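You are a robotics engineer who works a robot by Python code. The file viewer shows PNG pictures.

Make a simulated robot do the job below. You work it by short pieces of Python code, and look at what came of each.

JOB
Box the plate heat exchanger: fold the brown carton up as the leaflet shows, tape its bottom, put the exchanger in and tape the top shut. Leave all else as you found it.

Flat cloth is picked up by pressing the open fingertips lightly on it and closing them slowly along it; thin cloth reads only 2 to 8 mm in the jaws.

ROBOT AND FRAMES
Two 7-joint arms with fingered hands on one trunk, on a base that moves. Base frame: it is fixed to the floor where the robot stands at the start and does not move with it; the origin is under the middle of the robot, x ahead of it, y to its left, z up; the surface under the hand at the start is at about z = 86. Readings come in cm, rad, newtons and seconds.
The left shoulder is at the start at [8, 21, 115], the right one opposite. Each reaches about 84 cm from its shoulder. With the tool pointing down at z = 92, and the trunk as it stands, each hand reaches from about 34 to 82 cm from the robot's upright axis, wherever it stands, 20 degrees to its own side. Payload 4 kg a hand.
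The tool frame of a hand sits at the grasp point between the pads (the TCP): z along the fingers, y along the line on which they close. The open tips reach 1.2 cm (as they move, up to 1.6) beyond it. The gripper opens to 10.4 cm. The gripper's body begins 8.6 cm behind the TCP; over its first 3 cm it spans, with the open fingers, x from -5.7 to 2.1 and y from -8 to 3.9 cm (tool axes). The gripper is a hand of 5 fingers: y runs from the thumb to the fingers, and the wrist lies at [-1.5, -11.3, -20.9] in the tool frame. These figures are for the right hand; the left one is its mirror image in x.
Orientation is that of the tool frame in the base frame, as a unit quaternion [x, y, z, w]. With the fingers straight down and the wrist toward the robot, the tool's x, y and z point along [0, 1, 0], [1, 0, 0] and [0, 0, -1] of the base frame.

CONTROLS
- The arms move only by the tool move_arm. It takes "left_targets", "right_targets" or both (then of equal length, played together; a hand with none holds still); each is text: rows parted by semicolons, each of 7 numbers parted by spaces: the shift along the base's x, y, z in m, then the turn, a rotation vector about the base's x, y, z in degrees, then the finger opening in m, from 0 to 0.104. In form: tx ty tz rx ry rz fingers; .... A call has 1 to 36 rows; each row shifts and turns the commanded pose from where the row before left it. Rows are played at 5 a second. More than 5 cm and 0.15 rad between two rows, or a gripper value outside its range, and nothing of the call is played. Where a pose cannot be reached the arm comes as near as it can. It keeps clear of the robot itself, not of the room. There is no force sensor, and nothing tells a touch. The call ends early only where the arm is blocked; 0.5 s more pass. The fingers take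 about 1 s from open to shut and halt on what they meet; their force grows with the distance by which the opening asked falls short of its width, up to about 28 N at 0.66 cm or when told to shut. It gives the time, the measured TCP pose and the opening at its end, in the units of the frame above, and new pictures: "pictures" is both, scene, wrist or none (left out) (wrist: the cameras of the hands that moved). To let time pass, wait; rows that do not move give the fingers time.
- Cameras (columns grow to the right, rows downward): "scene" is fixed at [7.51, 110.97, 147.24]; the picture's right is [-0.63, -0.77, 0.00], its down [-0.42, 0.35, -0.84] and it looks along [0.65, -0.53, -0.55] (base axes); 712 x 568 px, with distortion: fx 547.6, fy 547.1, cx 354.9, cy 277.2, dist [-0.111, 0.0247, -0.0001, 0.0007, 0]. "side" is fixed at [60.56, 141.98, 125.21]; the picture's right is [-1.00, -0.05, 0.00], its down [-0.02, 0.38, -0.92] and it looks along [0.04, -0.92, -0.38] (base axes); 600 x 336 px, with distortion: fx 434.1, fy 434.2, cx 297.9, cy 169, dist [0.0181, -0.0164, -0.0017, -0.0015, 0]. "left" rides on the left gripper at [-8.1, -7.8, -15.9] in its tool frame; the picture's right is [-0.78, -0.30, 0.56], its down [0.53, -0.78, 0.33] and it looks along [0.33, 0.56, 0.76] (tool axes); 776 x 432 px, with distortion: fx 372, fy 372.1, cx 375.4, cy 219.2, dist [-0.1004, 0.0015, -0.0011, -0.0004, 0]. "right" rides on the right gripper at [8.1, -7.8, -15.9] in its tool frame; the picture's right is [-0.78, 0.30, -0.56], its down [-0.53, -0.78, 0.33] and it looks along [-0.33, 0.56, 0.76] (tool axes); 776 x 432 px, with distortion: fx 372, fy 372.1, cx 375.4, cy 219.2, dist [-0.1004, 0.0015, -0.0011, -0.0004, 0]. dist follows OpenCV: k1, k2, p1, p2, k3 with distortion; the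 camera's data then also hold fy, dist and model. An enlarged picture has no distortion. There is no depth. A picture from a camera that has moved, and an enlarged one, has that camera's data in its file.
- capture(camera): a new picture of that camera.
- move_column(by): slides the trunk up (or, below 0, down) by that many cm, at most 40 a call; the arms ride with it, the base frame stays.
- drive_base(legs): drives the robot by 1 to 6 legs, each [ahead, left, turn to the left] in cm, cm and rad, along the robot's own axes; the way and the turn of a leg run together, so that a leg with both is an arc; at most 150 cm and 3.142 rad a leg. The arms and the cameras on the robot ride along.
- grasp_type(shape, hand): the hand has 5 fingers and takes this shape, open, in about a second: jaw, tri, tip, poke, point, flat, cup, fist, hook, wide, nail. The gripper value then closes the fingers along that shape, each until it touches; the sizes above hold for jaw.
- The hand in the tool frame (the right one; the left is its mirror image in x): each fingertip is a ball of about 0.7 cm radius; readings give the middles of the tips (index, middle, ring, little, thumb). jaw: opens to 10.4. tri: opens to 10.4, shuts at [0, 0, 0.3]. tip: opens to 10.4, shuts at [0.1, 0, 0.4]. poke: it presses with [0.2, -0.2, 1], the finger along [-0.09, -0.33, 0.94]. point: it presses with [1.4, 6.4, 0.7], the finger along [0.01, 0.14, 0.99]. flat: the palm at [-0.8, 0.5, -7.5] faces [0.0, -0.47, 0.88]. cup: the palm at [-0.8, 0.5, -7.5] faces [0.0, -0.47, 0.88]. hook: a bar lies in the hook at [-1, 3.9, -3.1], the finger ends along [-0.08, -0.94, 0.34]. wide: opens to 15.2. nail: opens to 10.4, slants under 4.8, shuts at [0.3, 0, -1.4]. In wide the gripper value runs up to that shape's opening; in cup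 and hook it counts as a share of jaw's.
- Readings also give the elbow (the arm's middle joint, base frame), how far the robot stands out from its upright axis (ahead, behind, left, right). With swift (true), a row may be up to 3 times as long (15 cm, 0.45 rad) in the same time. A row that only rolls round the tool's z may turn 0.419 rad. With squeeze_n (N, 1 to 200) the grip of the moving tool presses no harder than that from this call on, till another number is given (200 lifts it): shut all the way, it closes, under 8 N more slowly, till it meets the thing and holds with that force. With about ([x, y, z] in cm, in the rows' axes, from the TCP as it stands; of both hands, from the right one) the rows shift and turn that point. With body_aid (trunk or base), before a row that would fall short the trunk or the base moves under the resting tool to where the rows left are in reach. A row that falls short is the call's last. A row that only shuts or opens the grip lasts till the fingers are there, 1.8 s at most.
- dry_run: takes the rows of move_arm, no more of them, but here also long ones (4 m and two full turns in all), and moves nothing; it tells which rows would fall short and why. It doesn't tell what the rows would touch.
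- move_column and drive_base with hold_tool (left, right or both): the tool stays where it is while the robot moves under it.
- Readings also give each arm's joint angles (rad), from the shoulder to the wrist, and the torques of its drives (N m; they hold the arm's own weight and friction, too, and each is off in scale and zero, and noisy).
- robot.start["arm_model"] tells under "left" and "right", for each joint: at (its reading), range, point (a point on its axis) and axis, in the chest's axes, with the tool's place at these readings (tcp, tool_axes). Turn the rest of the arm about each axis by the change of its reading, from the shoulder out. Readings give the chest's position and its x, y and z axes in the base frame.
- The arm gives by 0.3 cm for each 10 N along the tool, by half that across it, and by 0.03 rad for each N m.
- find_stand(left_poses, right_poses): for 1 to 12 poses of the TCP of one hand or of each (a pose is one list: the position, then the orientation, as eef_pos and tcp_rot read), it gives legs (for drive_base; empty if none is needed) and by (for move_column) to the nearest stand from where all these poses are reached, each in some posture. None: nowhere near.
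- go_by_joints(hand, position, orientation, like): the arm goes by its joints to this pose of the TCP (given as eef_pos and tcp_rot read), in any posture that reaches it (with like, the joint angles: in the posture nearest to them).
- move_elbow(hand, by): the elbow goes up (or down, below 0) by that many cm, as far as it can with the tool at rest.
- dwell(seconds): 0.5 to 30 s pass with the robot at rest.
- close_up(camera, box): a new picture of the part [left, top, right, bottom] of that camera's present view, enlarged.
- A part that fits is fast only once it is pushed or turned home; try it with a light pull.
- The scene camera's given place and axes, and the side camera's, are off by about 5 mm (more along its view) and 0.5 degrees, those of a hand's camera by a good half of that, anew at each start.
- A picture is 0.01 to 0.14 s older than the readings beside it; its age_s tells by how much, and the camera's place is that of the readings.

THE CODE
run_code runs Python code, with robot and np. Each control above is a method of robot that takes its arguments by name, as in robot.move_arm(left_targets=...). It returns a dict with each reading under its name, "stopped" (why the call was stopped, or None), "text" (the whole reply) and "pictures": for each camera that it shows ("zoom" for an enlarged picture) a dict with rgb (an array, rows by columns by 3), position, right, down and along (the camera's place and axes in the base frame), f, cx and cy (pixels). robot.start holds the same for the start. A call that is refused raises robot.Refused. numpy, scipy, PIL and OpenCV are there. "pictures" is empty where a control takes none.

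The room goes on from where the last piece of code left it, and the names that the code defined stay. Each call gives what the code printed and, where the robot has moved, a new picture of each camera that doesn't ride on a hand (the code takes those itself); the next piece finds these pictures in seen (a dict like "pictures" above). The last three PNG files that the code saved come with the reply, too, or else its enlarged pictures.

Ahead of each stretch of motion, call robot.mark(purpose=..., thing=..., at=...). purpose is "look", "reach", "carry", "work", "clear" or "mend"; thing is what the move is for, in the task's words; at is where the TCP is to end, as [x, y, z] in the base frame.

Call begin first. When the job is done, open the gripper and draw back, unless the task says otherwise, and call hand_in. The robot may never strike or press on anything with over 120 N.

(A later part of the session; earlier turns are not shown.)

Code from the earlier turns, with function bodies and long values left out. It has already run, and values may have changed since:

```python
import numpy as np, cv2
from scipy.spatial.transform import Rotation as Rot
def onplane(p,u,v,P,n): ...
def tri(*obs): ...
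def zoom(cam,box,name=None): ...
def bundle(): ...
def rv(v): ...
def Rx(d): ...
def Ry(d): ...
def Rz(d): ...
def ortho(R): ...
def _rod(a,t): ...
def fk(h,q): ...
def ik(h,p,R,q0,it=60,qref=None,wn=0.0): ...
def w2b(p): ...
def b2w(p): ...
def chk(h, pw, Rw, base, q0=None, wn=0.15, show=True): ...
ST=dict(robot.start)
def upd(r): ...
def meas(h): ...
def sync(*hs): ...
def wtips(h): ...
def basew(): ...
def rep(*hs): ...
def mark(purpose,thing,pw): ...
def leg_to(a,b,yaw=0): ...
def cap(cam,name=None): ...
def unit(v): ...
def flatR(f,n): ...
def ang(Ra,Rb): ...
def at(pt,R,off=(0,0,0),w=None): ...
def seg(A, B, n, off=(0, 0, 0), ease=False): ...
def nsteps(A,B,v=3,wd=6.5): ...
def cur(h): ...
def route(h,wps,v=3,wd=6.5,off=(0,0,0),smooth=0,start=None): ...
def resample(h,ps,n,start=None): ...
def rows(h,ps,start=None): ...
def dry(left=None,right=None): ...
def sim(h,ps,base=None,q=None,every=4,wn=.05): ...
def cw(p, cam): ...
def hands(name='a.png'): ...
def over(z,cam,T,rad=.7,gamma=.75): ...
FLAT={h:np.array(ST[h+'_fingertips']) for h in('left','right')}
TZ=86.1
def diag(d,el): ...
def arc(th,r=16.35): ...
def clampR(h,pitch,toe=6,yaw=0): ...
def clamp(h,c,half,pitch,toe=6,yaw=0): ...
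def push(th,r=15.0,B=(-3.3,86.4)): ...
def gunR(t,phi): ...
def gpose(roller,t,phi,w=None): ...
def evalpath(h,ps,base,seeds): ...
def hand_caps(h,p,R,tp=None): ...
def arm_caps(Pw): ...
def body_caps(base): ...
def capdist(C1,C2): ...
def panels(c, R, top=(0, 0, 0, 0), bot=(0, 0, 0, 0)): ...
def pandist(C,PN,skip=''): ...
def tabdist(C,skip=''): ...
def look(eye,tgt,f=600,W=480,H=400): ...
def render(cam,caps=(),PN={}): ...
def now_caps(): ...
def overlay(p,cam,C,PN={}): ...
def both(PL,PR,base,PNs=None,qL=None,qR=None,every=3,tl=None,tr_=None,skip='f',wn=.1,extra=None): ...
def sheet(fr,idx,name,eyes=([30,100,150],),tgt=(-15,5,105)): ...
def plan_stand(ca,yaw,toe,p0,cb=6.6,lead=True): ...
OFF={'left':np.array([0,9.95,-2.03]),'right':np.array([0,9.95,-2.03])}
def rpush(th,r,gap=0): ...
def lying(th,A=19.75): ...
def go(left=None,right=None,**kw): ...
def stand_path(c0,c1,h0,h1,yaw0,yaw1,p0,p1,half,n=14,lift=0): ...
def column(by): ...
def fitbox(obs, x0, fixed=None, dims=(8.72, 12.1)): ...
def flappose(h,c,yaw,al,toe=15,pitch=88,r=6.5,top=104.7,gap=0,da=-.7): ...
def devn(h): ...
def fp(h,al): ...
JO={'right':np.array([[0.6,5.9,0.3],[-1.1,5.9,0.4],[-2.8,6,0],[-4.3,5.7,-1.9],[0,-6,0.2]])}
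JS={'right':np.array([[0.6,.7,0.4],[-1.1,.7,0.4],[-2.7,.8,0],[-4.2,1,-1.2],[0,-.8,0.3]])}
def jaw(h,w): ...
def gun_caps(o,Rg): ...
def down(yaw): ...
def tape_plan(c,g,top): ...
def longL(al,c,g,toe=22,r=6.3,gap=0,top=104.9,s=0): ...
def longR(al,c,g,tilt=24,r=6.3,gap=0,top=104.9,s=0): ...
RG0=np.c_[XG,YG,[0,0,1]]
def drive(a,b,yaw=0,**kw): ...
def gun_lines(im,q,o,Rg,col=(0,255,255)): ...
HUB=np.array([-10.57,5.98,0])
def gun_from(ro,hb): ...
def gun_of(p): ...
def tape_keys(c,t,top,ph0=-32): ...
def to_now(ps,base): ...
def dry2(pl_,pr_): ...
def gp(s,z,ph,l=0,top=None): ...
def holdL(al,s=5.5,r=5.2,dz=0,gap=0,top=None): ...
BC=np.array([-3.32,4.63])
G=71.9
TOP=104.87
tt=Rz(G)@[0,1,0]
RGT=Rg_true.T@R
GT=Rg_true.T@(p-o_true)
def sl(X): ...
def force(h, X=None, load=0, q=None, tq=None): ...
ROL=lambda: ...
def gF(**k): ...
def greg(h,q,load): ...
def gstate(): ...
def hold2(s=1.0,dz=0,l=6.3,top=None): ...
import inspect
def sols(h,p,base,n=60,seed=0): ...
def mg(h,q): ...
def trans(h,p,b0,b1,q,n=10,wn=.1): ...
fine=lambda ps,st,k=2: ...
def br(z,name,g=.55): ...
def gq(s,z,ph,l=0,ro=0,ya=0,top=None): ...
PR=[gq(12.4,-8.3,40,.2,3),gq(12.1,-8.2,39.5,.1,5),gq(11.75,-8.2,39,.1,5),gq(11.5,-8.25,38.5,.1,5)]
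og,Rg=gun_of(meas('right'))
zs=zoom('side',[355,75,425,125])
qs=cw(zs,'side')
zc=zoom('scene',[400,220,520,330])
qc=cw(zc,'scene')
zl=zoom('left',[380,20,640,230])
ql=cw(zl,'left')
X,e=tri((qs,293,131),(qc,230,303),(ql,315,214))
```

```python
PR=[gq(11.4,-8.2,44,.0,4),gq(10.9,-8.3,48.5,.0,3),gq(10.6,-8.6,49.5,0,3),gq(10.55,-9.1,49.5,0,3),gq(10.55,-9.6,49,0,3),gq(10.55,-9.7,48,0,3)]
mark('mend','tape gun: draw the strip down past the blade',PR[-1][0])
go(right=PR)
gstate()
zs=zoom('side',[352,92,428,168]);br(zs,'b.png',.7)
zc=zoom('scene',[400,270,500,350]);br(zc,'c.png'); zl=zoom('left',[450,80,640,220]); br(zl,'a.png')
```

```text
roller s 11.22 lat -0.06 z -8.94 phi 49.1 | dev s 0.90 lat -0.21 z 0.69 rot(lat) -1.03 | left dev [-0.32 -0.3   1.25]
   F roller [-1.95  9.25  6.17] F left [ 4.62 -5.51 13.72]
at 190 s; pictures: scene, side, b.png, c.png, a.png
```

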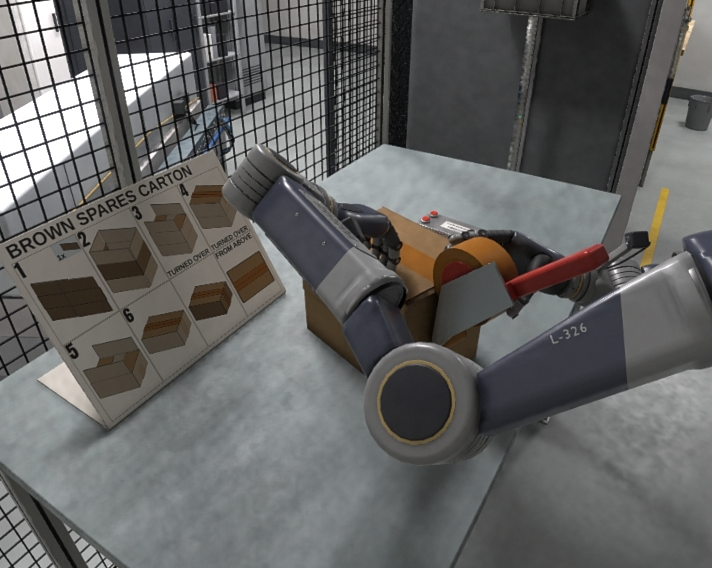

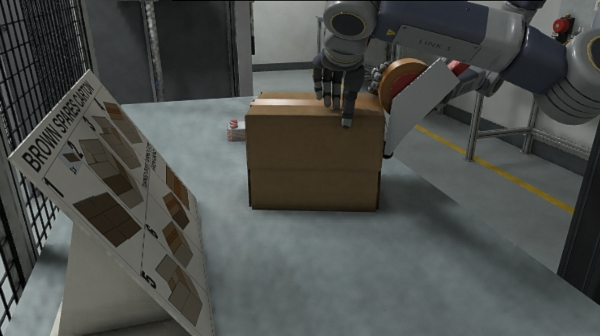

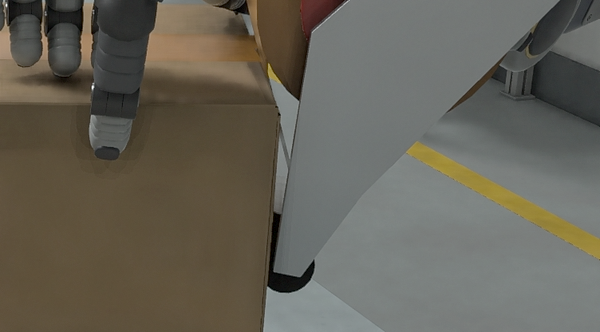

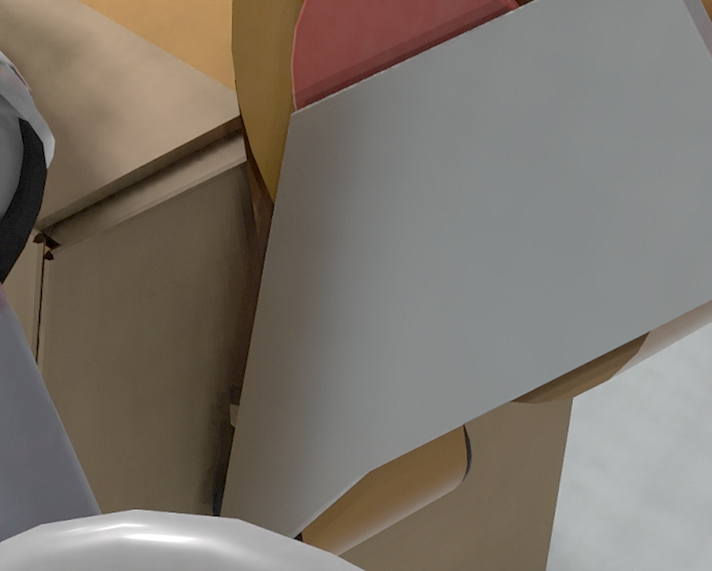

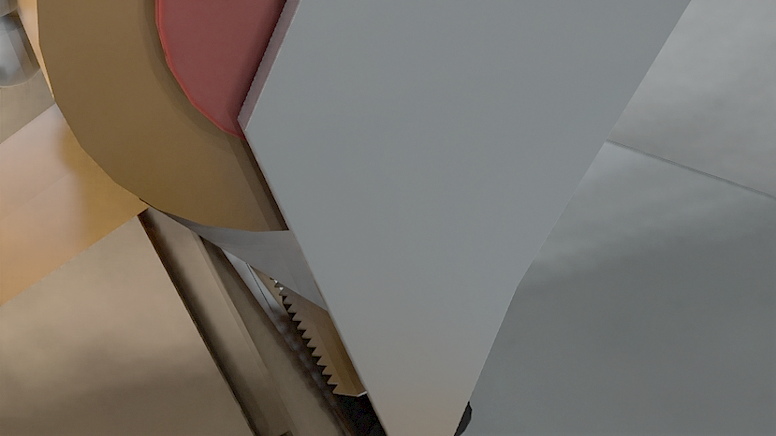

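```python
PR=[gq(11.4,-9.4,48.5,0,3),gq(12.8,-9.2,49,0,2)]
mark('clear','tape gun: draw it off the wall',PR[-1][0])
go(right=PR)
gstate()
zs=zoom('side',[352,92,428,168]);br(zs,'b.png',.7)
zc=zoom('scene',[400,270,500,350]);br(zc,'c.png'); zl=zoom('left',[450,80,640,220]); br(zl,'a.png')
```

```text
roller s 12.85 lat -0.39 z -8.80 phi 49.8 | dev s 0.23 lat -0.37 z 0.34 rot(lat) -0.81 | left dev [-0.35 -0.36  1.21]
   F roller [ 0.42 -0.92  0.17] F left [ 2.45 -5.65 14.45]
at 191 s; pictures: scene, side, b.png, c.png, a.png
```

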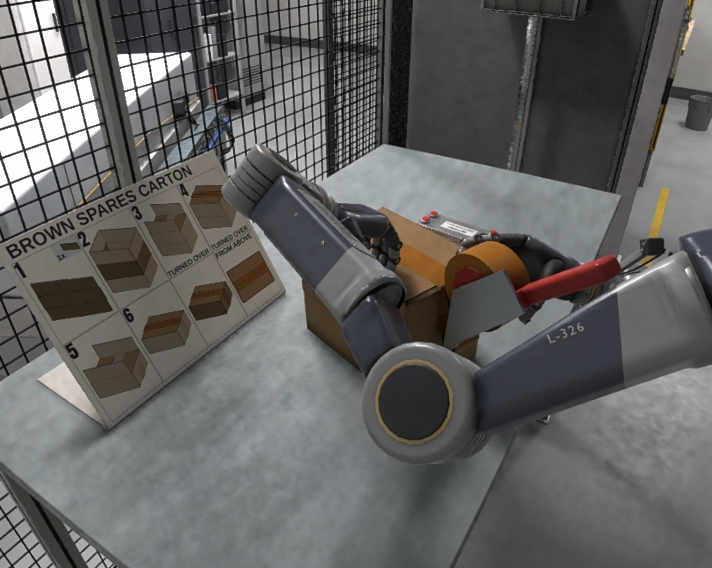

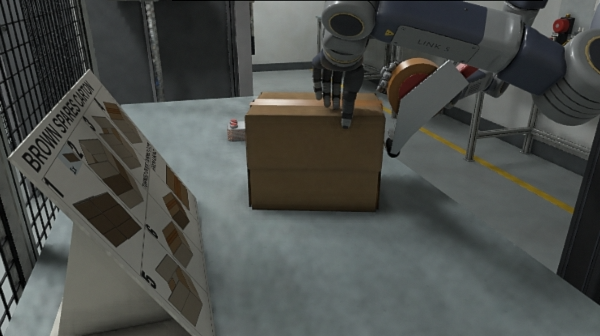

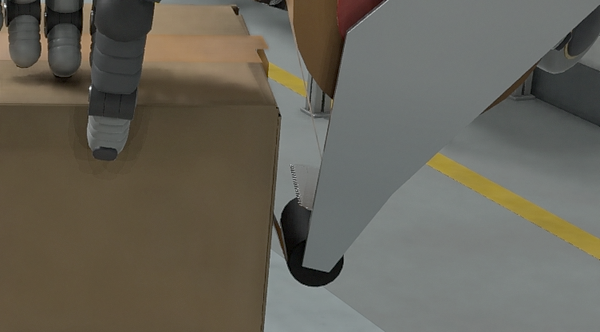

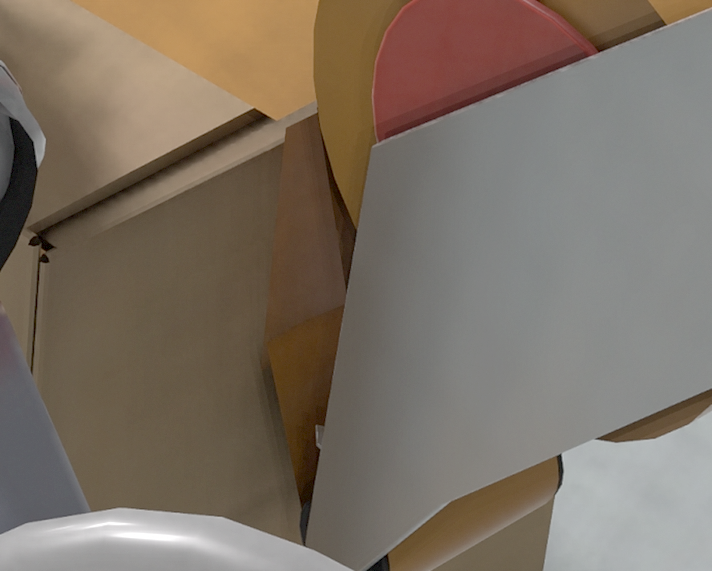

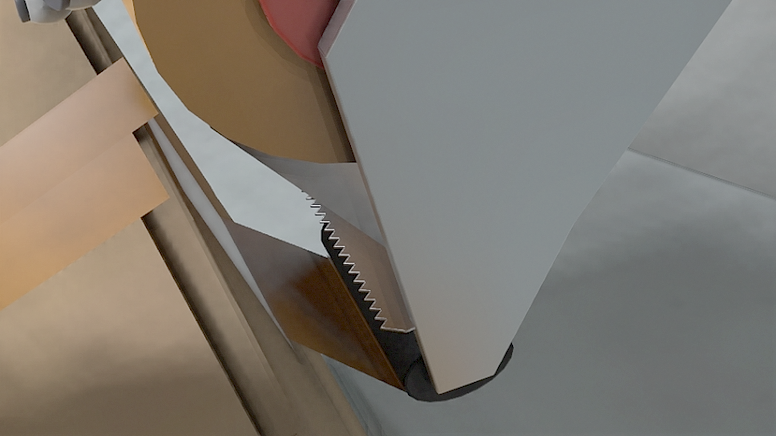

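```python
PR=[gq(12.0,-7.6,47,.1,1),gq(11.3,-6.5,43,.1,0),gq(11.0,-6.25,39,.1,0),gq(10.8,-6.2,36,.1,0),gq(10.65,-6.2,35,.1,0)]
mark('mend','tape gun: press the teeth on the tape to cut it',PR[-1][0])
go(right=PR)
gstate()
zs=zoom('side',[352,82,428,158]);br(zs,'b.png',.7)
zc=zoom('scene',[400,260,500,340]);br(zc,'c.png'); zl=zoom('left',[450,60,640,200]); br(zl,'a.png')
```

```text
roller s 11.35 lat 0.06 z -5.70 phi 35.0 | dev s 0.70 lat -0.10 z 0.50 rot(lat) -0.03 | left dev [-0.3  -0.28  1.24]
   F roller [0.43 4.18 0.76] F left [ 4.43 -5.37 14.81]
at 192 s; pictures: scene, side, b.png, c.png, a.png
```

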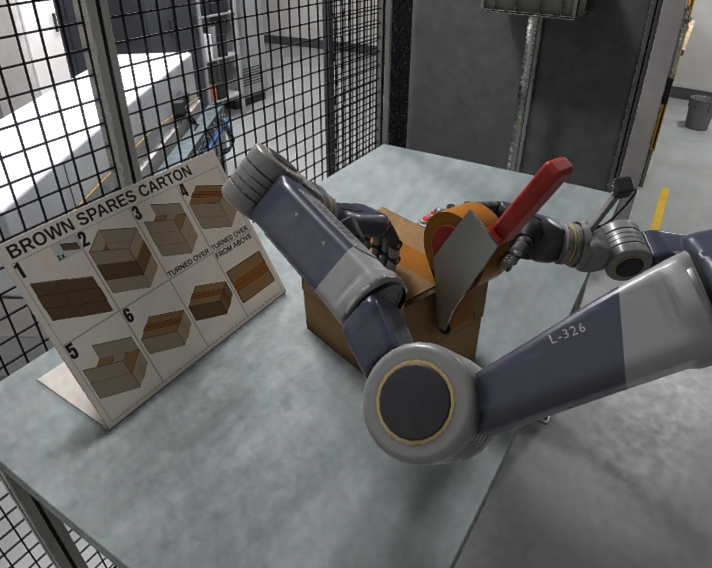

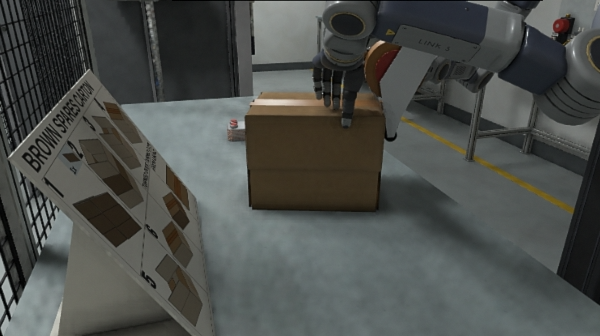

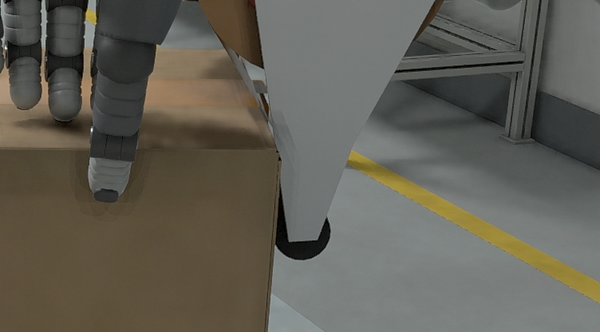

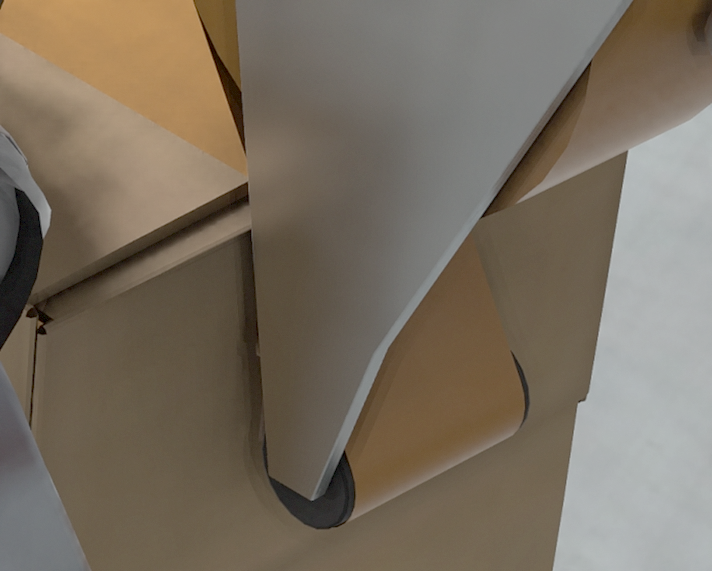

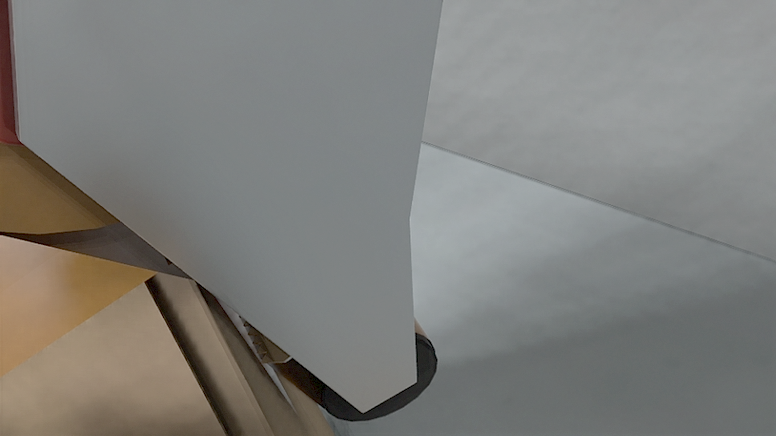

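```python
PR=[gq(11.6,-6.0,35.5,.1,0),gq(13.5,-5.3,36,.1,0)]
mark('clear','tape gun: draw it off the cut tape',PR[-1][0])
go(right=PR)
gstate()
zs=zoom('side',[352,82,428,158]);br(zs,'b.png',.7)
zc=zoom('scene',[400,260,500,340]);br(zc,'c.png'); zl=zoom('left',[450,60,640,200]); br(zl,'a.png')
```

```text
roller s 13.60 lat -0.21 z -4.97 phi 36.8 | dev s 0.28 lat -0.27 z 0.31 rot(lat) -0.81 | left dev [-0.27 -0.3   1.19]
   F roller [-0.32 -0.72 -0.02] F left [ 2.28 -4.64 13.65]
at 194 s; pictures: scene, side, b.png, c.png, a.png
```

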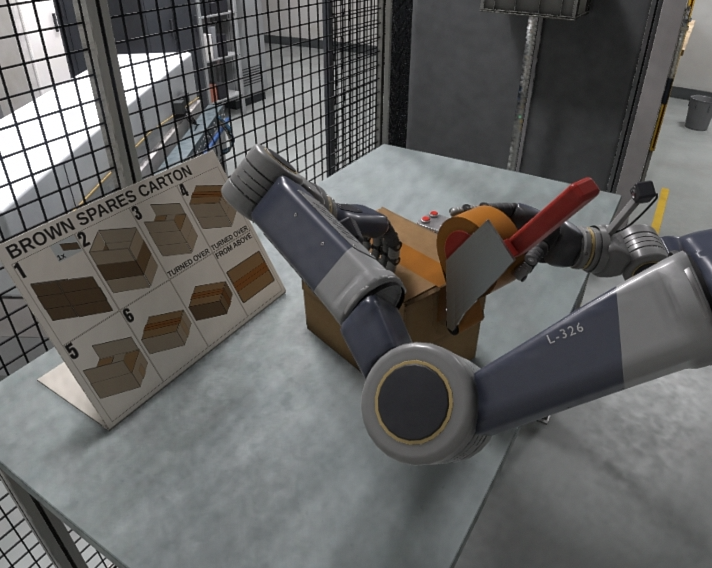

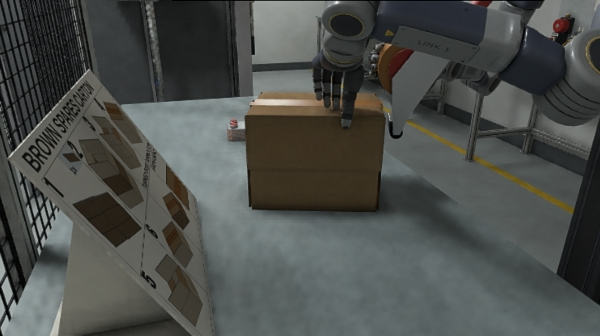

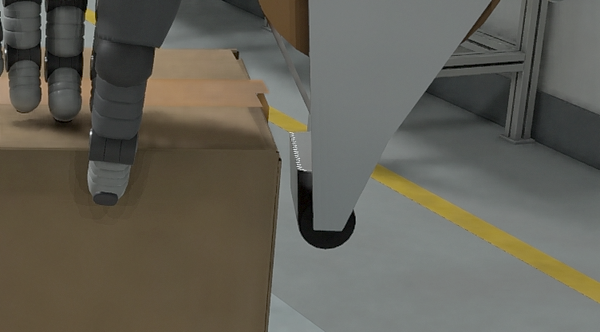

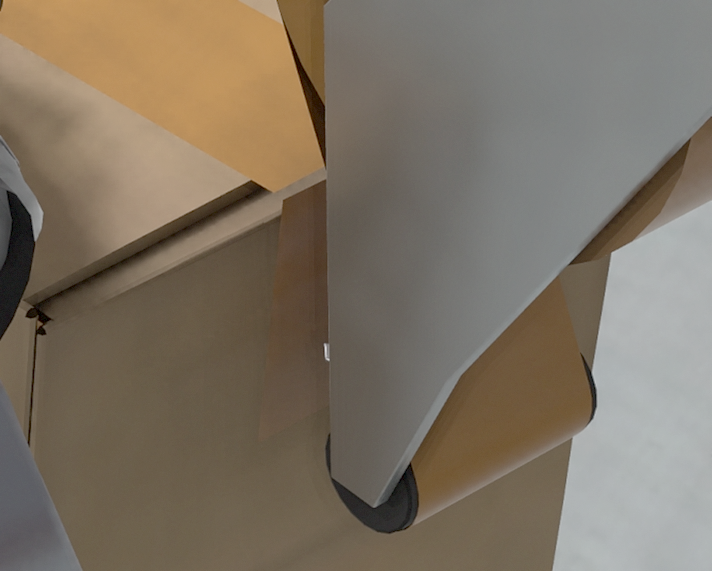

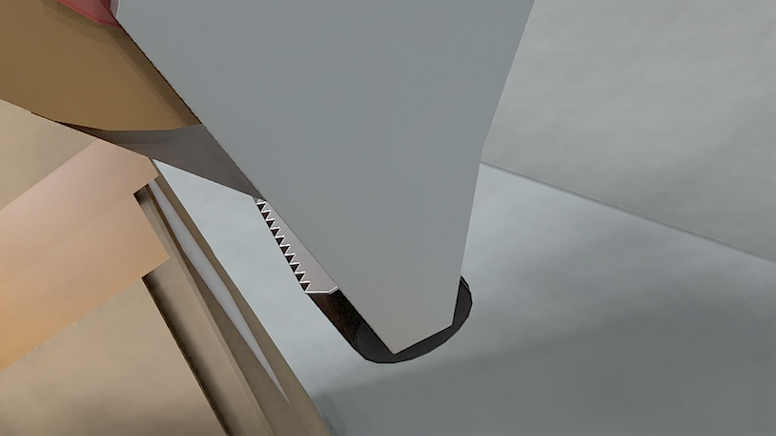

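```python
for h in('right','left'):
    q=np.array(ST[h+'_joint angles']); x,R,P_,A=fk(h,q); print(h,'j7 axis',R.T@A[6],'pt',R.T@(P_[6]-x), 'j6 axis',R.T@A[5],R.T@(P_[5]-x))
    print(np.linalg.norm(P_[3]-P_[1]),np.linalg.norm(P_[5]-P_[3]),P_[1])
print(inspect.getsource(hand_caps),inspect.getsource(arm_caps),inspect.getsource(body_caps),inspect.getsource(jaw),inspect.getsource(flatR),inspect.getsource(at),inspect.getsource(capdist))
print(OFF,FLAT)
zs=zoom('side',[230,80,410,220]); zc=zoom('scene',[280,190,500,380]); br(zs,'b.png',.7); br(zc,'c.png',.7); qs=cw(zs,'side'); qc=cw(zc,'scene'); l=cap('left'); br(l,'a.png',.7); ql=cw(l,'left')
```

```text
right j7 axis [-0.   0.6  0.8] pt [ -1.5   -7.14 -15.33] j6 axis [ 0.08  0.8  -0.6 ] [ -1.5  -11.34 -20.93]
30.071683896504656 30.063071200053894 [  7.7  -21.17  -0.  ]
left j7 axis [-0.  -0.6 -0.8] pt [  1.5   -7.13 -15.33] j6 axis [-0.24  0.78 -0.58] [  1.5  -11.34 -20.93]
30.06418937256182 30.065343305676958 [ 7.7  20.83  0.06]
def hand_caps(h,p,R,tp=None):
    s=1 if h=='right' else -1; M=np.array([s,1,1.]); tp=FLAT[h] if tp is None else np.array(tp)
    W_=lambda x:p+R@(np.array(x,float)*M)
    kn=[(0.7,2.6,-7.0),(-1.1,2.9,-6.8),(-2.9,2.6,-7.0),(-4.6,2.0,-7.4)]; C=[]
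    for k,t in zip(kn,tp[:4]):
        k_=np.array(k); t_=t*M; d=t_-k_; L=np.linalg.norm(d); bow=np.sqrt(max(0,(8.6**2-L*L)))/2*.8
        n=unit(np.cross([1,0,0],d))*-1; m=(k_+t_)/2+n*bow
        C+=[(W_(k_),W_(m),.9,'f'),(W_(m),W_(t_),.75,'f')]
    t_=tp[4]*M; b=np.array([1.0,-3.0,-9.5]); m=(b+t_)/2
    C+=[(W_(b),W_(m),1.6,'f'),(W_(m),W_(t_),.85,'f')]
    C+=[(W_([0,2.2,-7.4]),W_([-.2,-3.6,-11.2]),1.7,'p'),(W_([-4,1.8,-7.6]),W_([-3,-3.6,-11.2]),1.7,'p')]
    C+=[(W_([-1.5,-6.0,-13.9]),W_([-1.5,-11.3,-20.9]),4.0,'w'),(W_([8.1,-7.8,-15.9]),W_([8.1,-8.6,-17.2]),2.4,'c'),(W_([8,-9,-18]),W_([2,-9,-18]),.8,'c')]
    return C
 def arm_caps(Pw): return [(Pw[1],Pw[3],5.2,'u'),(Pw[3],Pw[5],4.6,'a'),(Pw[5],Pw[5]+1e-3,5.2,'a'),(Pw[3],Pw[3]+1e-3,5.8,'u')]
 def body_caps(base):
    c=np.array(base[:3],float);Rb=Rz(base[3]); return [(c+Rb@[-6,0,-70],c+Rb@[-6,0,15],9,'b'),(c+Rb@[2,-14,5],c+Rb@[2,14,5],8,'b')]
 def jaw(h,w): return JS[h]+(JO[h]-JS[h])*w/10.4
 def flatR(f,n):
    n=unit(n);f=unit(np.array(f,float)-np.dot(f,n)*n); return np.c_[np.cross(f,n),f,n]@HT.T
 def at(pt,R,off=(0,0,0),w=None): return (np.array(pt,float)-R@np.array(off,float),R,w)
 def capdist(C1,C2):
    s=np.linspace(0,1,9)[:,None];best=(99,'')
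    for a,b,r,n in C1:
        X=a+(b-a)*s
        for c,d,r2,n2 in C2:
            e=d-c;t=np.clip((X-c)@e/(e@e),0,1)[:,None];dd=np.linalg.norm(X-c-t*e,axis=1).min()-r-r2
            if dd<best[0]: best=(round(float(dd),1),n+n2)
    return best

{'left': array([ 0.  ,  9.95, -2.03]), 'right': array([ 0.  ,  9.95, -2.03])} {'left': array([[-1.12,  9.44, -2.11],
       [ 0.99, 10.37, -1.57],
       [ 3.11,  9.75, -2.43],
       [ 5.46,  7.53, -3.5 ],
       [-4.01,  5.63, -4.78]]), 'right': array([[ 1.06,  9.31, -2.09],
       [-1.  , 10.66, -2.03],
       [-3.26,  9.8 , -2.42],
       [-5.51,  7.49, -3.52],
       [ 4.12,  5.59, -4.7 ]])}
at 194 s; pictures: b.png, c.png, a.png
```

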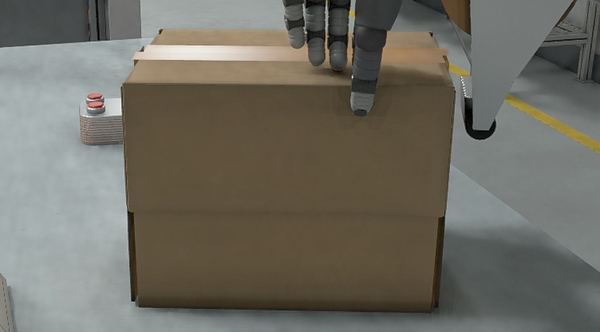

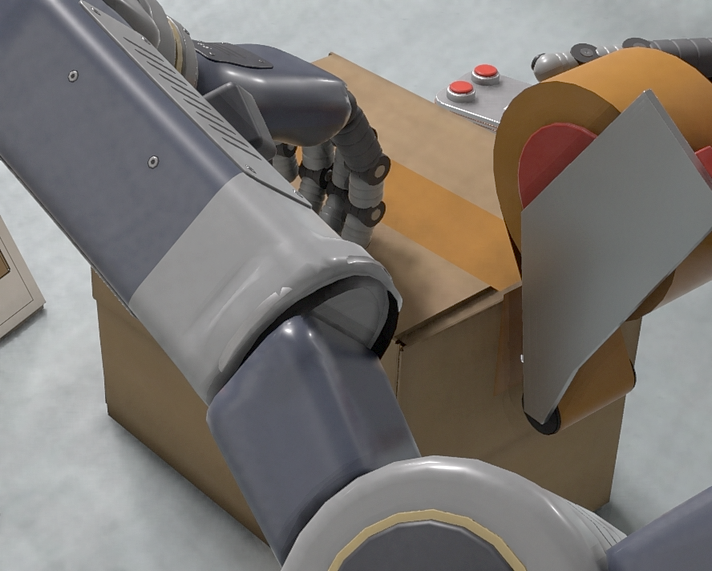

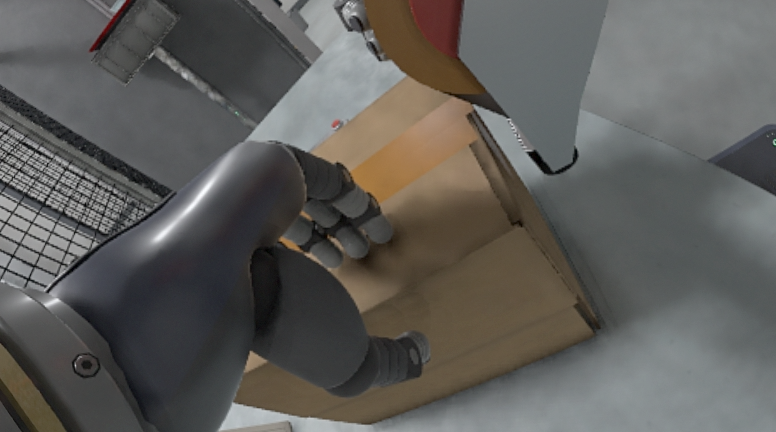

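```python
print(JS,JO)
obs=[(qs,122,85,(1,-1,0)),(qs,454,84,(1,1,0)),(qs,128,211,(1,-1,-10.2)),(qs,446,216,(1,1,-10.2)),(qs,163,30,(-1,-1,0)),(qs,431,32,(-1,1,0)),(qc,400,343,(1,1,-.3)),(qc,331,53,(-1,-1,0)),(qc,93,296,(1,-1,-10.2))]
x=fitbox(obs,[BC[0]+1.8,BC[1],TOP-.2,0,0,G,0],fixed=[3,4])
XB=x.copy(); print(sl(XB[:3]))
```

```text
{'right': array([[ 0.6,  0.7,  0.4],
       [-1.1,  0.7,  0.4],
       [-2.7,  0.8,  0. ],
       [-4.2,  1. , -1.2],
       [ 0. , -0.8,  0.3]]), 'left': array([[-0.6,  0.7,  0.4],
       [ 1.1,  0.7,  0.4],
       [ 2.7,  0.8,  0. ],
       [ 4.2,  1. , -1.2],
       [-0. , -0.8,  0.3]])} {'right': array([[ 0.6,  5.9,  0.3],
       [-1.1,  5.9,  0.4],
       [-2.8,  6. ,  0. ],
       [-4.3,  5.7, -1.9],
       [ 0. , -6. ,  0.2]]), 'left': array([[-0.6,  5.9,  0.3],
       [ 1.1,  5.9,  0.4],
       [ 2.8,  6. ,  0. ],
       [ 4.3,  5.7, -1.9],
       [-0. , -6. ,  0.2]])}
fit [ -1.2    4.84 104.77   0.     0.    75.58  -3.03] res 0.27
[-1.95  0.85 -0.1 ]
at 194 s; pictures: none, as the robot has not moved
```

```python
def flip_poses(c0,g0,c1,g1,d,de,a0,sgn,w,half,n=18,clear=1.5,ds=0):
    # c0,c1: xy of the box centre at start/end; d: hold's distance from the taped end
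    out={'left':[],'right':[]};PN=[];H=18.7
    for i in range(n+1):
        u=i/n;th=180*u*sgn;g=g0+(g1-g0)*u;t=Rz(g)@[0,1,0];l=Rz(g)@[1,0,0];D=rv(l*th)
        cor=[D@(t*(s-ds)+np.array([0,0,z])) for s in(-12.1,12.1) for z in(d,d-H)]
        zc=TZ-min(x[2] for x in cor)+clear*min(1,6*min(u,1-u))
        # smooth arch
        zc=max(zc,TZ+(H-d)*(1-u)+d*u+0*u)
        cxy=np.array(c0[:2])*(1-u)+np.array(c1[:2])*u; c=np.array([*cxy,zc])+t*ds*np.cos(np.radians(th))
        for h,s in(('right',1),('left',-1)):
            z=l*s;y=-t;R=rv(l*(a0+th))@np.c_[np.cross(y,z),y,z]@Rx(de)
            tp=jaw(h,w); off=(tp[0]+tp[1])/2 if de>3 else (tp[0]+tp[1])/4+tp[4]/2
            out[h].append(at(c-z*half,R,off,w))
        PN.append(panels(c+D@(np.array([0,0,d-5.15])-t*ds),D@Rz(g),top=(90,90,90,90)))
    return out,PN
EXC=[(np.array([12.,-33.9,TZ+2]),np.array([-3.,-33.2,TZ+2]),3.6,'x')]
def leafdist(C):
    o=np.array([22.,3.5,TZ]);return pandist(C,{'leaf':(o,np.array([1,42.,0]),np.array([15.,0,27]))})['leaf']
def best_q(h,p,base,n=14):
    S=sols(h,p,base,n); return S
def evalflip(F,base,w,qs=None,verbose=False):
    r={}
    for h in('right','left'):
        best=None;mid=len(F[h])//2
        for q,el,m_ in best_q(h,F[h][mid],base,8):
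            if el[2]>base[2]-2 or abs(q[2])>1.9: continue
            o=sim(h,F[h][mid::-1],base,q,0,.1)[::-1]; o=sim(h,F[h],base,o[0][0],0,.1)
            err=max(x[1]+x[2]/3 for x in o);mm=min(mg(h,x[0])[0] for x in o)
            if err<.3 and(best is None or mm>best[0]): best=(mm,o)
        if best is None: return None
        o=best[1];Cs=[hand_caps(h,*p[:2],jaw(h,w))+arm_caps(x[3]) for p,x in zip(F[h][::3],o[::3])]
        r[h]=(round(best[0],2),min(tabdist(C) for C in Cs),min(capdist(C,EXC) for C in Cs) if h=='right' else min(leafdist(C) for C in Cs),o)
    return r
import time;t0=time.time()
for de,a0,sgn,d in[(0,-35,1,5),(0,200,-1,4.5),(15,-45,1,6.5),(25,-60,1,7),(37,-90,1,7),(37,90,-1,7),(25,210,-1,6)]:
    F,PNf=flip_poses(XB,75,[-4,5],73,d,de,a0,sgn,3,9.3)
    for base in([-45,15,122,-15],[-55,15,118,-15]):
        r=evalflip(F,np.array(base,float),3)
        print(de,a0,sgn,d,base,None if r is None else {h:r[h][:3] for h in r})
print(time.time()-t0)
```

```text
0 -35 1 5 [-45, 15, 122, -15] {'right': (np.float64(0.23), (0.3, 'c'), (3.3, 'cx')), 'left': (np.float64(0.17), (0.3, 'c'), (5.6, 'c'))}
0 -35 1 5 [-55, 15, 118, -15] None
0 200 -1 4.5 [-45, 15, 122, -15] None
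0 200 -1 4.5 [-55, 15, 118, -15] None
15 -45 1 6.5 [-45, 15, 122, -15] {'right': (np.float64(0.36), (0.8, 'a'), (1.9, 'cx')), 'left': (np.float64(0.29), (0.8, 'a'), (7.2, 'c'))}
15 -45 1 6.5 [-55, 15, 118, -15] {'right': (np.float64(0.35), (0.8, 'a'), (1.9, 'cx')), 'left': (np.float64(0.14), (0.8, 'a'), (7.2, 'c'))}
25 -60 1 7 [-45, 15, 122, -15] {'right': (np.float64(0.38), (2.3, 'p'), (2.0, 'cx')), 'left': (np.float64(0.36), (2.3, 'p'), (8.5, 'c'))}
25 -60 1 7 [-55, 15, 118, -15] None
37 -90 1 7 [-45, 15, 122, -15] {'right': (np.float64(0.39), (-0.2, 'a'), (2.0, 'cx')), 'left': (np.float64(0.34), (-0.2, 'a'), (8.6, 'c'))}
37 -90 1 7 [-55, 15, 118, -15] None
37 90 -1 7 [-45, 15, 122, -15] {'right': (np.float64(0.35), (2.6, 'f'), (3.6, 'ax')), 'left': (np.float64(0.29), (2.6, 'f'), (9.2, 'c'))}
37 90 -1 7 [-55, 15, 118, -15] None
25 210 -1 6 [-45, 15, 122, -15] {'right': (np.float64(0.3), (-0.6, 'f'), (2.7, 'ax')), 'left': (np.float64(0.24), (-0.6, 'f'), (10.8, 'a'))}
25 210 -1 6 [-55, 15, 118, -15] {'right': (np.float64(0.34), (-0.6, 'f'), (2.7, 'ax')), 'left': (np.float64(0.13), (-0.6, 'f'), (10.8, 'a'))}
24.684685468673706
at 194 s; pictures: none, as the robot has not moved
```

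```python
GTc=GT.copy()
def gun_flat(hub,az,z=89.15):
    Rg=np.c_[[np.sin(np.radians(az)),-np.cos(np.radians(az)),0],[np.cos(np.radians(az)),np.sin(np.radians(az)),0],[0,0,1]]
    o=np.array([hub[0],hub[1],z])-Rg@HUB; return (o+Rg@GT,Rg@RGT,0.0)
print(RG0, gun_flat((36.8,-21.05),13.7))
for base in([-45,6,120,-7],[-44,8,121,-10],[-46,10,121,-10]):
    base=np.array(base,float)
    for de,a0,d in[(25,-60,7),(20,-55,7)]:
        F,PNf=flip_poses(XB,75,[-4,7],73,d,de,a0,1,3,9.3)
        r=evalflip(F,base,3)
        print(base,de,None if r is None else {h:r[h][:3] for h in r})
        if r: print('   ',r['right'][3][0][0],r['right'][3][-1][0],r['left'][3][0][0],r['left'][3][-1][0])
    S=sols('right',gun_flat((26,-22),13.7),base,10); print('  gun',[s[0] for s in S][:3])
rep()
```

```text
[[ 0.24  0.97  0.  ]
 [-0.97  0.24  0.  ]
 [ 0.   -0.    1.  ]] (array([ 37.54, -20.28,  89.49]), array([[ 0.19,  0.98,  0.01],
       [ 0.98, -0.19,  0.01],
       [ 0.01,  0.01, -1.  ]]), 0.0)
[-45.   6. 120.  -7.] 25 {'right': (np.float64(0.27), (1.7, 'a'), (2.3, 'ax')), 'left': (np.float64(0.21), (2.3, 'p'), (8.5, 'c'))}
    [ 1.07  0.2  -0.94  1.52  1.91 -1.45 -0.99] [ 1.02  0.04 -0.8   1.69  1.44 -1.74  2.23] [ 0.81  0.63 -0.77  1.    2.16 -1.79 -1.08] [ 1.05  0.87 -1.37  1.07  2.21 -1.8   1.88]
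[-45.   6. 120.  -7.] 20 {'right': (np.float64(0.26), (0.8, 'a'), (2.8, 'ax')), 'left': (np.float64(0.19), (1.3, 'a'), (8.3, 'c'))}
    [ 1.06  0.11 -0.87  1.52  1.89 -1.45 -0.95] [ 0.96  0.13 -0.81  1.69  1.45 -1.75  2.38] [ 0.83  0.56 -0.75  1.02  2.17 -1.76 -1.  ] [ 1.01  0.94 -1.39  1.06  2.21 -1.82  1.96]
  gun [array([-0.21,  1.64,  2.53,  0.6 , -2.35, -0.51, -0.16]), array([ 0.2 ,  1.2 , -0.89,  0.6 , -2.56,  0.99, -2.74]), array([ 0.13,  1.64, -2.54,  0.6 , -1.  ,  0.55, -2.61])]
[-44.   8. 121. -10.] 25 {'right': (np.float64(0.24), (2.3, 'a'), (2.3, 'ax')), 'left': (np.float64(0.24), (2.3, 'p'), (8.5, 'c'))}
    [ 1.04  0.24 -0.94  1.46  1.94 -1.48 -1.03] [ 1.06  0.07 -0.86  1.64  1.46 -1.76  2.19] [ 0.91  0.55 -0.83  1.09  2.14 -1.76 -1.08] [ 1.16  0.81 -1.41  1.16  2.17 -1.76  1.89]
[-44.   8. 121. -10.] 20 {'right': (np.float64(0.24), (1.3, 'a'), (2.8, 'ax')), 'left': (np.float64(0.23), (1.3, 'a'), (8.3, 'c'))}
    [ 1.05  0.15 -0.89  1.46  1.93 -1.48 -0.98] [ 1.    0.16 -0.88  1.64  1.48 -1.77  2.33] [ 0.94  0.49 -0.81  1.1   2.15 -1.74 -1.01] [ 1.11  0.88 -1.43  1.15  2.17 -1.77  1.99]
  gun [array([-0.21,  1.61,  2.55,  0.55, -2.35, -0.51, -0.19]), array([ 0.16,  1.2 , -0.89,  0.55, -2.53,  0.95, -2.79]), array([ 0.11,  1.6 , -2.52,  0.55, -0.97,  0.54, -2.69])]
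[-46.  10. 121. -10.] 25 {'right': (np.float64(0.34), (2.3, 'p'), (2.3, 'ax')), 'left': (np.float64(0.26), (2.3, 'p'), (8.5, 'c'))}
    [ 0.95  0.34 -0.89  1.36  2.01 -1.47 -1.05] [ 1.16  0.24 -1.06  1.55  1.61 -1.66  2.19] [ 0.79  0.59 -0.75  1.01  2.13 -1.73 -1.11] [ 1.04  0.8  -1.32  1.09  2.14 -1.75  1.91]
[-46.  10. 121. -10.] 20 {'right': (np.float64(0.34), (1.3, 'a'), (2.8, 'ax')), 'left': (np.float64(0.24), (1.3, 'a'), (8.3, 'c'))}
    [ 0.99  0.26 -0.89  1.36  2.02 -1.45 -1.  ] [ 1.09  0.33 -1.06  1.54  1.63 -1.67  2.32] [ 0.81  0.52 -0.73  1.03  2.15 -1.7  -1.03] [ 1.    0.87 -1.34  1.08  2.14 -1.77  2.  ]
  gun [array([-0.11,  1.5 ,  2.55,  0.29, -2.46, -0.62, -0.07]), array([ 0.08,  1.29, -0.86,  0.28, -2.43,  0.84, -2.94]), array([ 0.05,  1.5 , -2.56,  0.28, -0.74,  0.62, -2.93])]
left [ -3.38  14.26 105.27] w 5.1 dev [-0.27 -0.3   1.19] rot [-2.21 -0.74  0.75] 
   q [ 0.74  1.09 -0.9   1.04  1.65 -1.66 -1.33] elbow [-25.68  39.23 114.9 ] tq [ 0.1   7.95  0.17  2.02 -1.63 -1.07 -0.05]
right [-17.51   8.72 112.94] w 10.5 dev [-0.35 -0.17  0.31] rot [-0.42 -0.71  0.04] 
   q [ 0.9   0.39 -1.73  1.81  0.14 -0.04  1.65] elbow [-57.97 -25.4  102.34] tq [-0.61  3.54  3.21  8.86  0.33  2.33  0.2 ]
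t 193.6 base [-61.77   8.6  129.88 -16.73] stopped None
at 194 s; pictures: none, as the robot has not moved
```

```python
B1=np.array([-44,8,121,-10.]);B1h=B1+[0,0,8.9,0]
def boxPN(x,top=(90,90,90,90),bot=(0,0,0,0)): return panels([x[0],x[1],x[2]-5.1],Rz(x[5]),top=top,bot=bot)
PN0=boxPN(XB)
Fo,_=flip_poses(XB,75,[-4,7],73,7,25,-60,1,3,9.3+5)
Lpre=Fo['left'][0]; up9=np.array([0,0,8.9])
Lh=(Lpre[0]+up9,Lpre[1],3.0); Rh=gun_flat((18,-29),10,108)
L1,R1=to_now([Lh],B1h)[0],to_now([Rh],B1h)[0]
print(L1[0],R1[0])
c=cur('left'); lt=Rz(75)@[1,0,0]
PL=route('left',[(c[0]+[0,0,3.5],c[1],5.0),(c[0]+[-3,5,7],c[1],4.0),L1],v=3.5,wd=7.5,smooth=2)
c=cur('right')
PR=route('right',[(c[0]+tt*2+[0,-1.5,3.5],c[1],0.0),(c[0]+tt*2+[0,-12,6],Rot.from_rotvec(.35*Rot.from_matrix(R1[1]@c[1].T).as_rotvec()).as_matrix()@c[1],0.0),R1],v=3.5,wd=7,smooth=2)
n=max(len(PL),len(PR));PL=resample('left',PL,n);PR=resample('right',PR,n);print(n)
GTIP=np.array([meas('right')[1].T@(x-meas('right')[0]) for x in wtips('right')])
fr,oL,oR=both(PL,PR,basew(),PN0,every=2,tl=jaw('left',4),tr_=GTIP,skip='',extra=lambda i:gun_caps(*gun_of(PR[i])))
print(oL[-1][0],oR[-1][0]); print(dry2(PL,PR))
```

```text
[-14.91  15.34 105.22] [ -3.66 -34.79 108.32]
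18
0 L 0.33(j6) R 0.70(j4) LR (7.6, 'ff') body (19.7, 'gb') tab (13.9, 'c') boxL [('t1', (0.4, 'f'))] boxR [('w3', (2.9, 'c'))]
2 L 0.30(j6) R 0.54(j4) LR (10.1, 'fr') body (19.1, 'gb') tab (16.1, 'c') boxL [('w1', (3.5, 'f'))] boxR [('w3', (3.4, 'c'))]
4 L 0.29(j6) R 0.43(j4) LR (13.6, 'fr') body (18.5, 'ab') tab (17.4, 'c') boxL [('w1', (4.8, 'f'))] boxR [('w0', (3.3, 'c'))]
6 L 0.29(j6) R 0.41(j4) LR (17.0, 'fr') body (18.2, 'ab') tab (18.7, 'c') boxL [('w1', (4.8, 'f'))] boxR [('w0', (7.9, 'c'))]
8 L 0.28(j6) R 0.53(j4) LR (19.3, 'fg') body (21.2, 'ab') tab (18.6, 'c') boxL [('w1', (4.1, 'f'))] boxR [('w0', (10.8, 'r'))]
10 L 0.26(j6) R 0.69(j4) LR (18.4, 'fg') body (24.1, 'ab') tab (18.3, 'c') boxL [('w1', (3.1, 'f'))] boxR [('w0', (12.9, 'r'))]
12 L 0.24(j6) R 0.75(j2) LR (19.8, 'fg') body (26.3, 'ab') tab (18.4, 'c') boxL [('w1', (2.2, 'f'))] boxR [('w0', (12.8, 'g'))]
14 L 0.22(j6) R 0.71(j2) LR (22.7, 'fg') body (27.3, 'ab') tab (17.4, 'f') boxL [('t1', (1.8, 'f'))] boxR [('w0', (11.4, 'g'))]
16 L 0.19(j6) R 0.69(j2) LR (26.8, 'fg') body (27.1, 'ab') tab (14.1, 'a') boxL [('t1', (0.8, 'f'))] boxR [('w0', (12.7, 'g'))]
17 L 0.18(j6) R 0.69(j2) LR (29.5, 'fg') body (26.9, 'ab') tab (11.9, 'a') boxL [('t1', (0.2, 'f'))] boxR [('w0', (14.4, 'g'))]
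[ 0.99  0.69 -0.96  0.94  2.27 -1.83 -1.15] [ 0.64  1.48 -1.45  1.1   1.08 -1.08  0.62]
every row is in reach
at 194 s; pictures: scene, side
```

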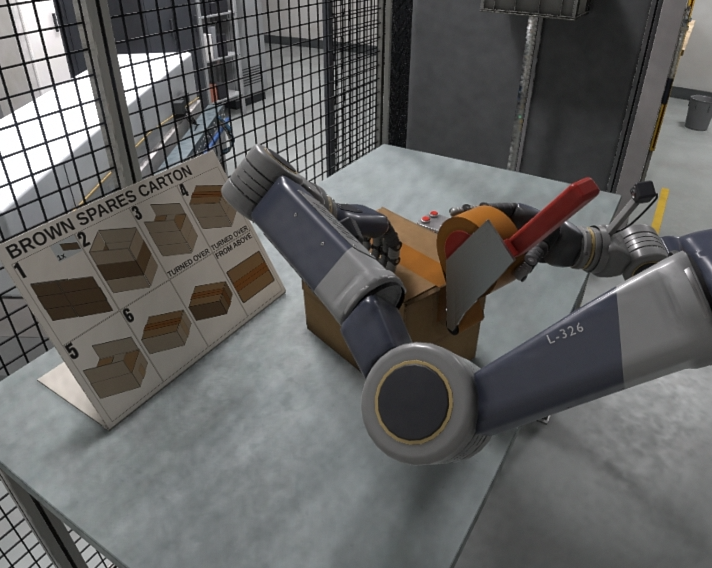

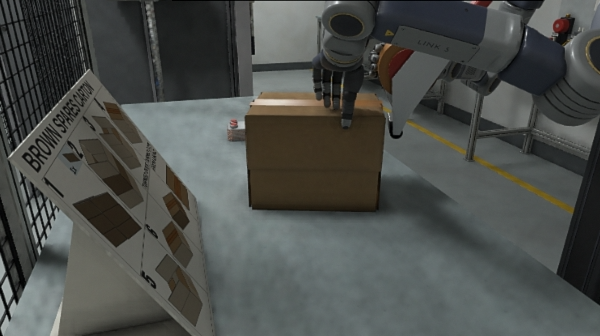

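```python
Lh=(Lpre[0]+up9+lt*5,Lpre[1],3.0);L1=to_now([Lh],B1h)[0]
c=cur('left')
PL=route('left',[(c[0]+[0,0,3.5],c[1],5.0),(c[0]+[-3,6,7],c[1],4.0),L1],v=3.5,wd=7.5,smooth=2); PL=resample('left',PL,n)
fr,oL,oR=both(PL,PR,basew(),PN0,every=4,tl=jaw('left',4),tr_=GTIP,skip='',extra=lambda i:gun_caps(*gun_of(PR[i])))
print(dry2(PL,PR))
mark('carry','tape gun: take it to the table to lay it down; left hand off the carton',PR[-1][0])
go(left=PL,right=PR); rep()
hands('a.png')
```

```text
0 L 0.33(j6) R 0.70(j4) LR (7.6, 'ff') body (19.7, 'gb') tab (13.9, 'c') boxL [('t1', (0.4, 'f'))] boxR [('w3', (2.9, 'c'))]
4 L 0.29(j6) R 0.43(j4) LR (14.4, 'fr') body (18.5, 'ab') tab (17.4, 'c') boxL [('w1', (4.9, 'f'))] boxR [('w0', (3.3, 'c'))]
8 L 0.25(j6) R 0.53(j4) LR (21.0, 'fg') body (21.2, 'ab') tab (18.6, 'c') boxL [('w1', (4.8, 'f'))] boxR [('w0', (10.8, 'r'))]
12 L 0.17(j6) R 0.75(j2) LR (23.0, 'fg') body (26.3, 'ab') tab (18.4, 'c') boxL [('w1', (3.3, 'f'))] boxR [('w0', (12.8, 'g'))]
16 L 0.08(j6) R 0.69(j2) LR (31.1, 'fg') body (27.2, 'ab') tab (14.3, 'a') boxL [('w1', (1.5, 'f'))] boxR [('w0', (12.7, 'g'))]
17 L 0.06(j6) R 0.69(j2) LR (31.6, 'uu') body (27.2, 'ab') tab (11.9, 'a') boxL [('w1', (1.1, 'f'))] boxR [('w0', (14.4, 'g'))]
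every row is in reach
left [-13.33  19.74 105.73] w 2.92 dev [-0.27 -0.24  0.51] rot [-0.1   0.2   1.05] 
   q [ 0.93  0.71 -0.7   0.84  2.15 -1.98 -1.1 ] elbow [-34.49  38.65 106.3 ] tq [-0.66 10.25  2.27  4.96  1.42 -0.05 -0.09]
right [ -4.12 -34.98 109.05] w 10.01 dev [-0.45 -0.19  0.73] rot [-0.12  0.08  0.91] 
   q [ 0.67  1.72 -1.8   1.15  1.41 -0.88  0.69] elbow [-44.69 -38.97 134.82] tq [-0.19 17.35  5.89 -1.34 -0.56  1.2   0.17]
t 197.8 base [-61.73   8.52 129.62 -16.73] stopped None
at 198 s; pictures: scene, side, a.png
```

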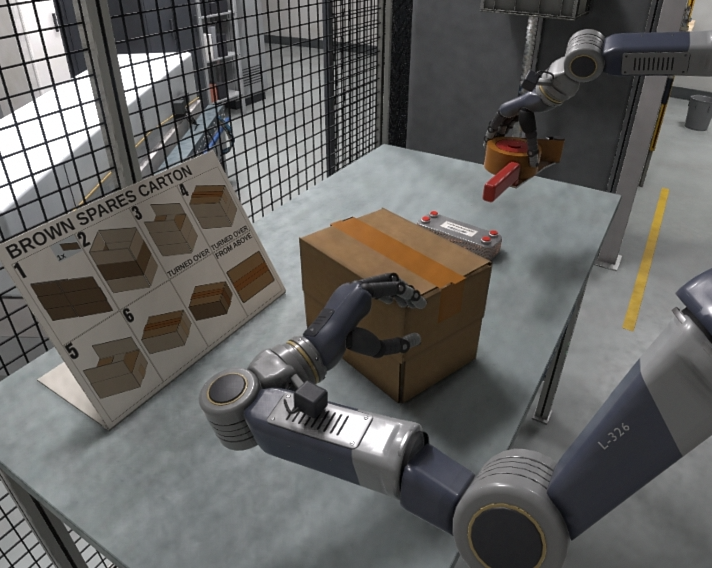

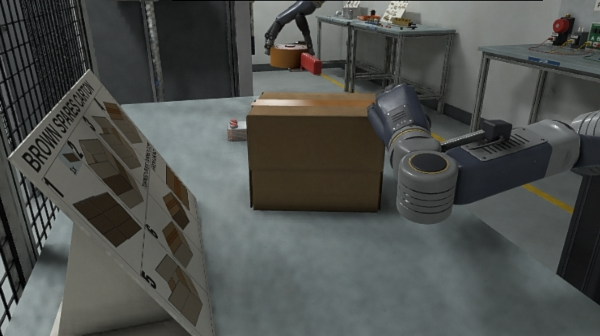

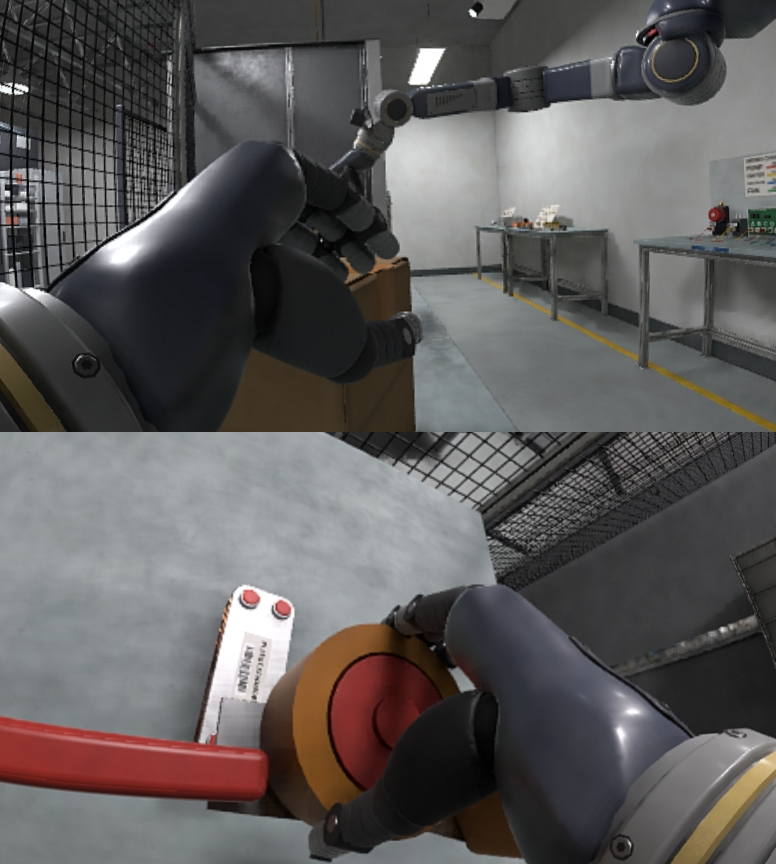

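```python
sync()
mark('carry','tape gun: take it to a free spot on the table',gun_flat((18,-29),10,99)[0])
drive(B1[0],B1[1],B1[3]); sync()
column(-8.7); sync(); rep()
zs=zoom('side',[200,60,420,230]); zc=zoom('scene',[280,180,520,420]); br(zs,'b.png',.7); br(zc,'c.png',.7); qs=cw(zs,'side'); qc=cw(zc,'scene')
a,b=hands('a.png')
```

```text
left [ 3.49 24.85 97.13] w 2.9 dev [0. 0. 0.] rot [0. 0. 0.] 
   q [ 0.93  0.71 -0.7   0.84  2.15 -1.98 -1.11] elbow [-19.44  41.02  97.52] tq [-0.65  9.64  2.16  4.93  1.42 -0.16 -0.11]
right [ 18.79 -28.42 100.33] w 10.01 dev [0. 0. 0.] rot [0. 0. 0.] 
   q [ 0.67  1.72 -1.8   1.15  1.41 -0.88  0.69] elbow [-21.23 -37.25 126.42] tq [-0.45 16.17  6.28 -2.09 -0.57  1.15  0.09]
t 201.8 base [-43.34   8.24 121.07 -10.09] stopped None
at 202 s; pictures: scene, side, b.png, c.png, a.png
```

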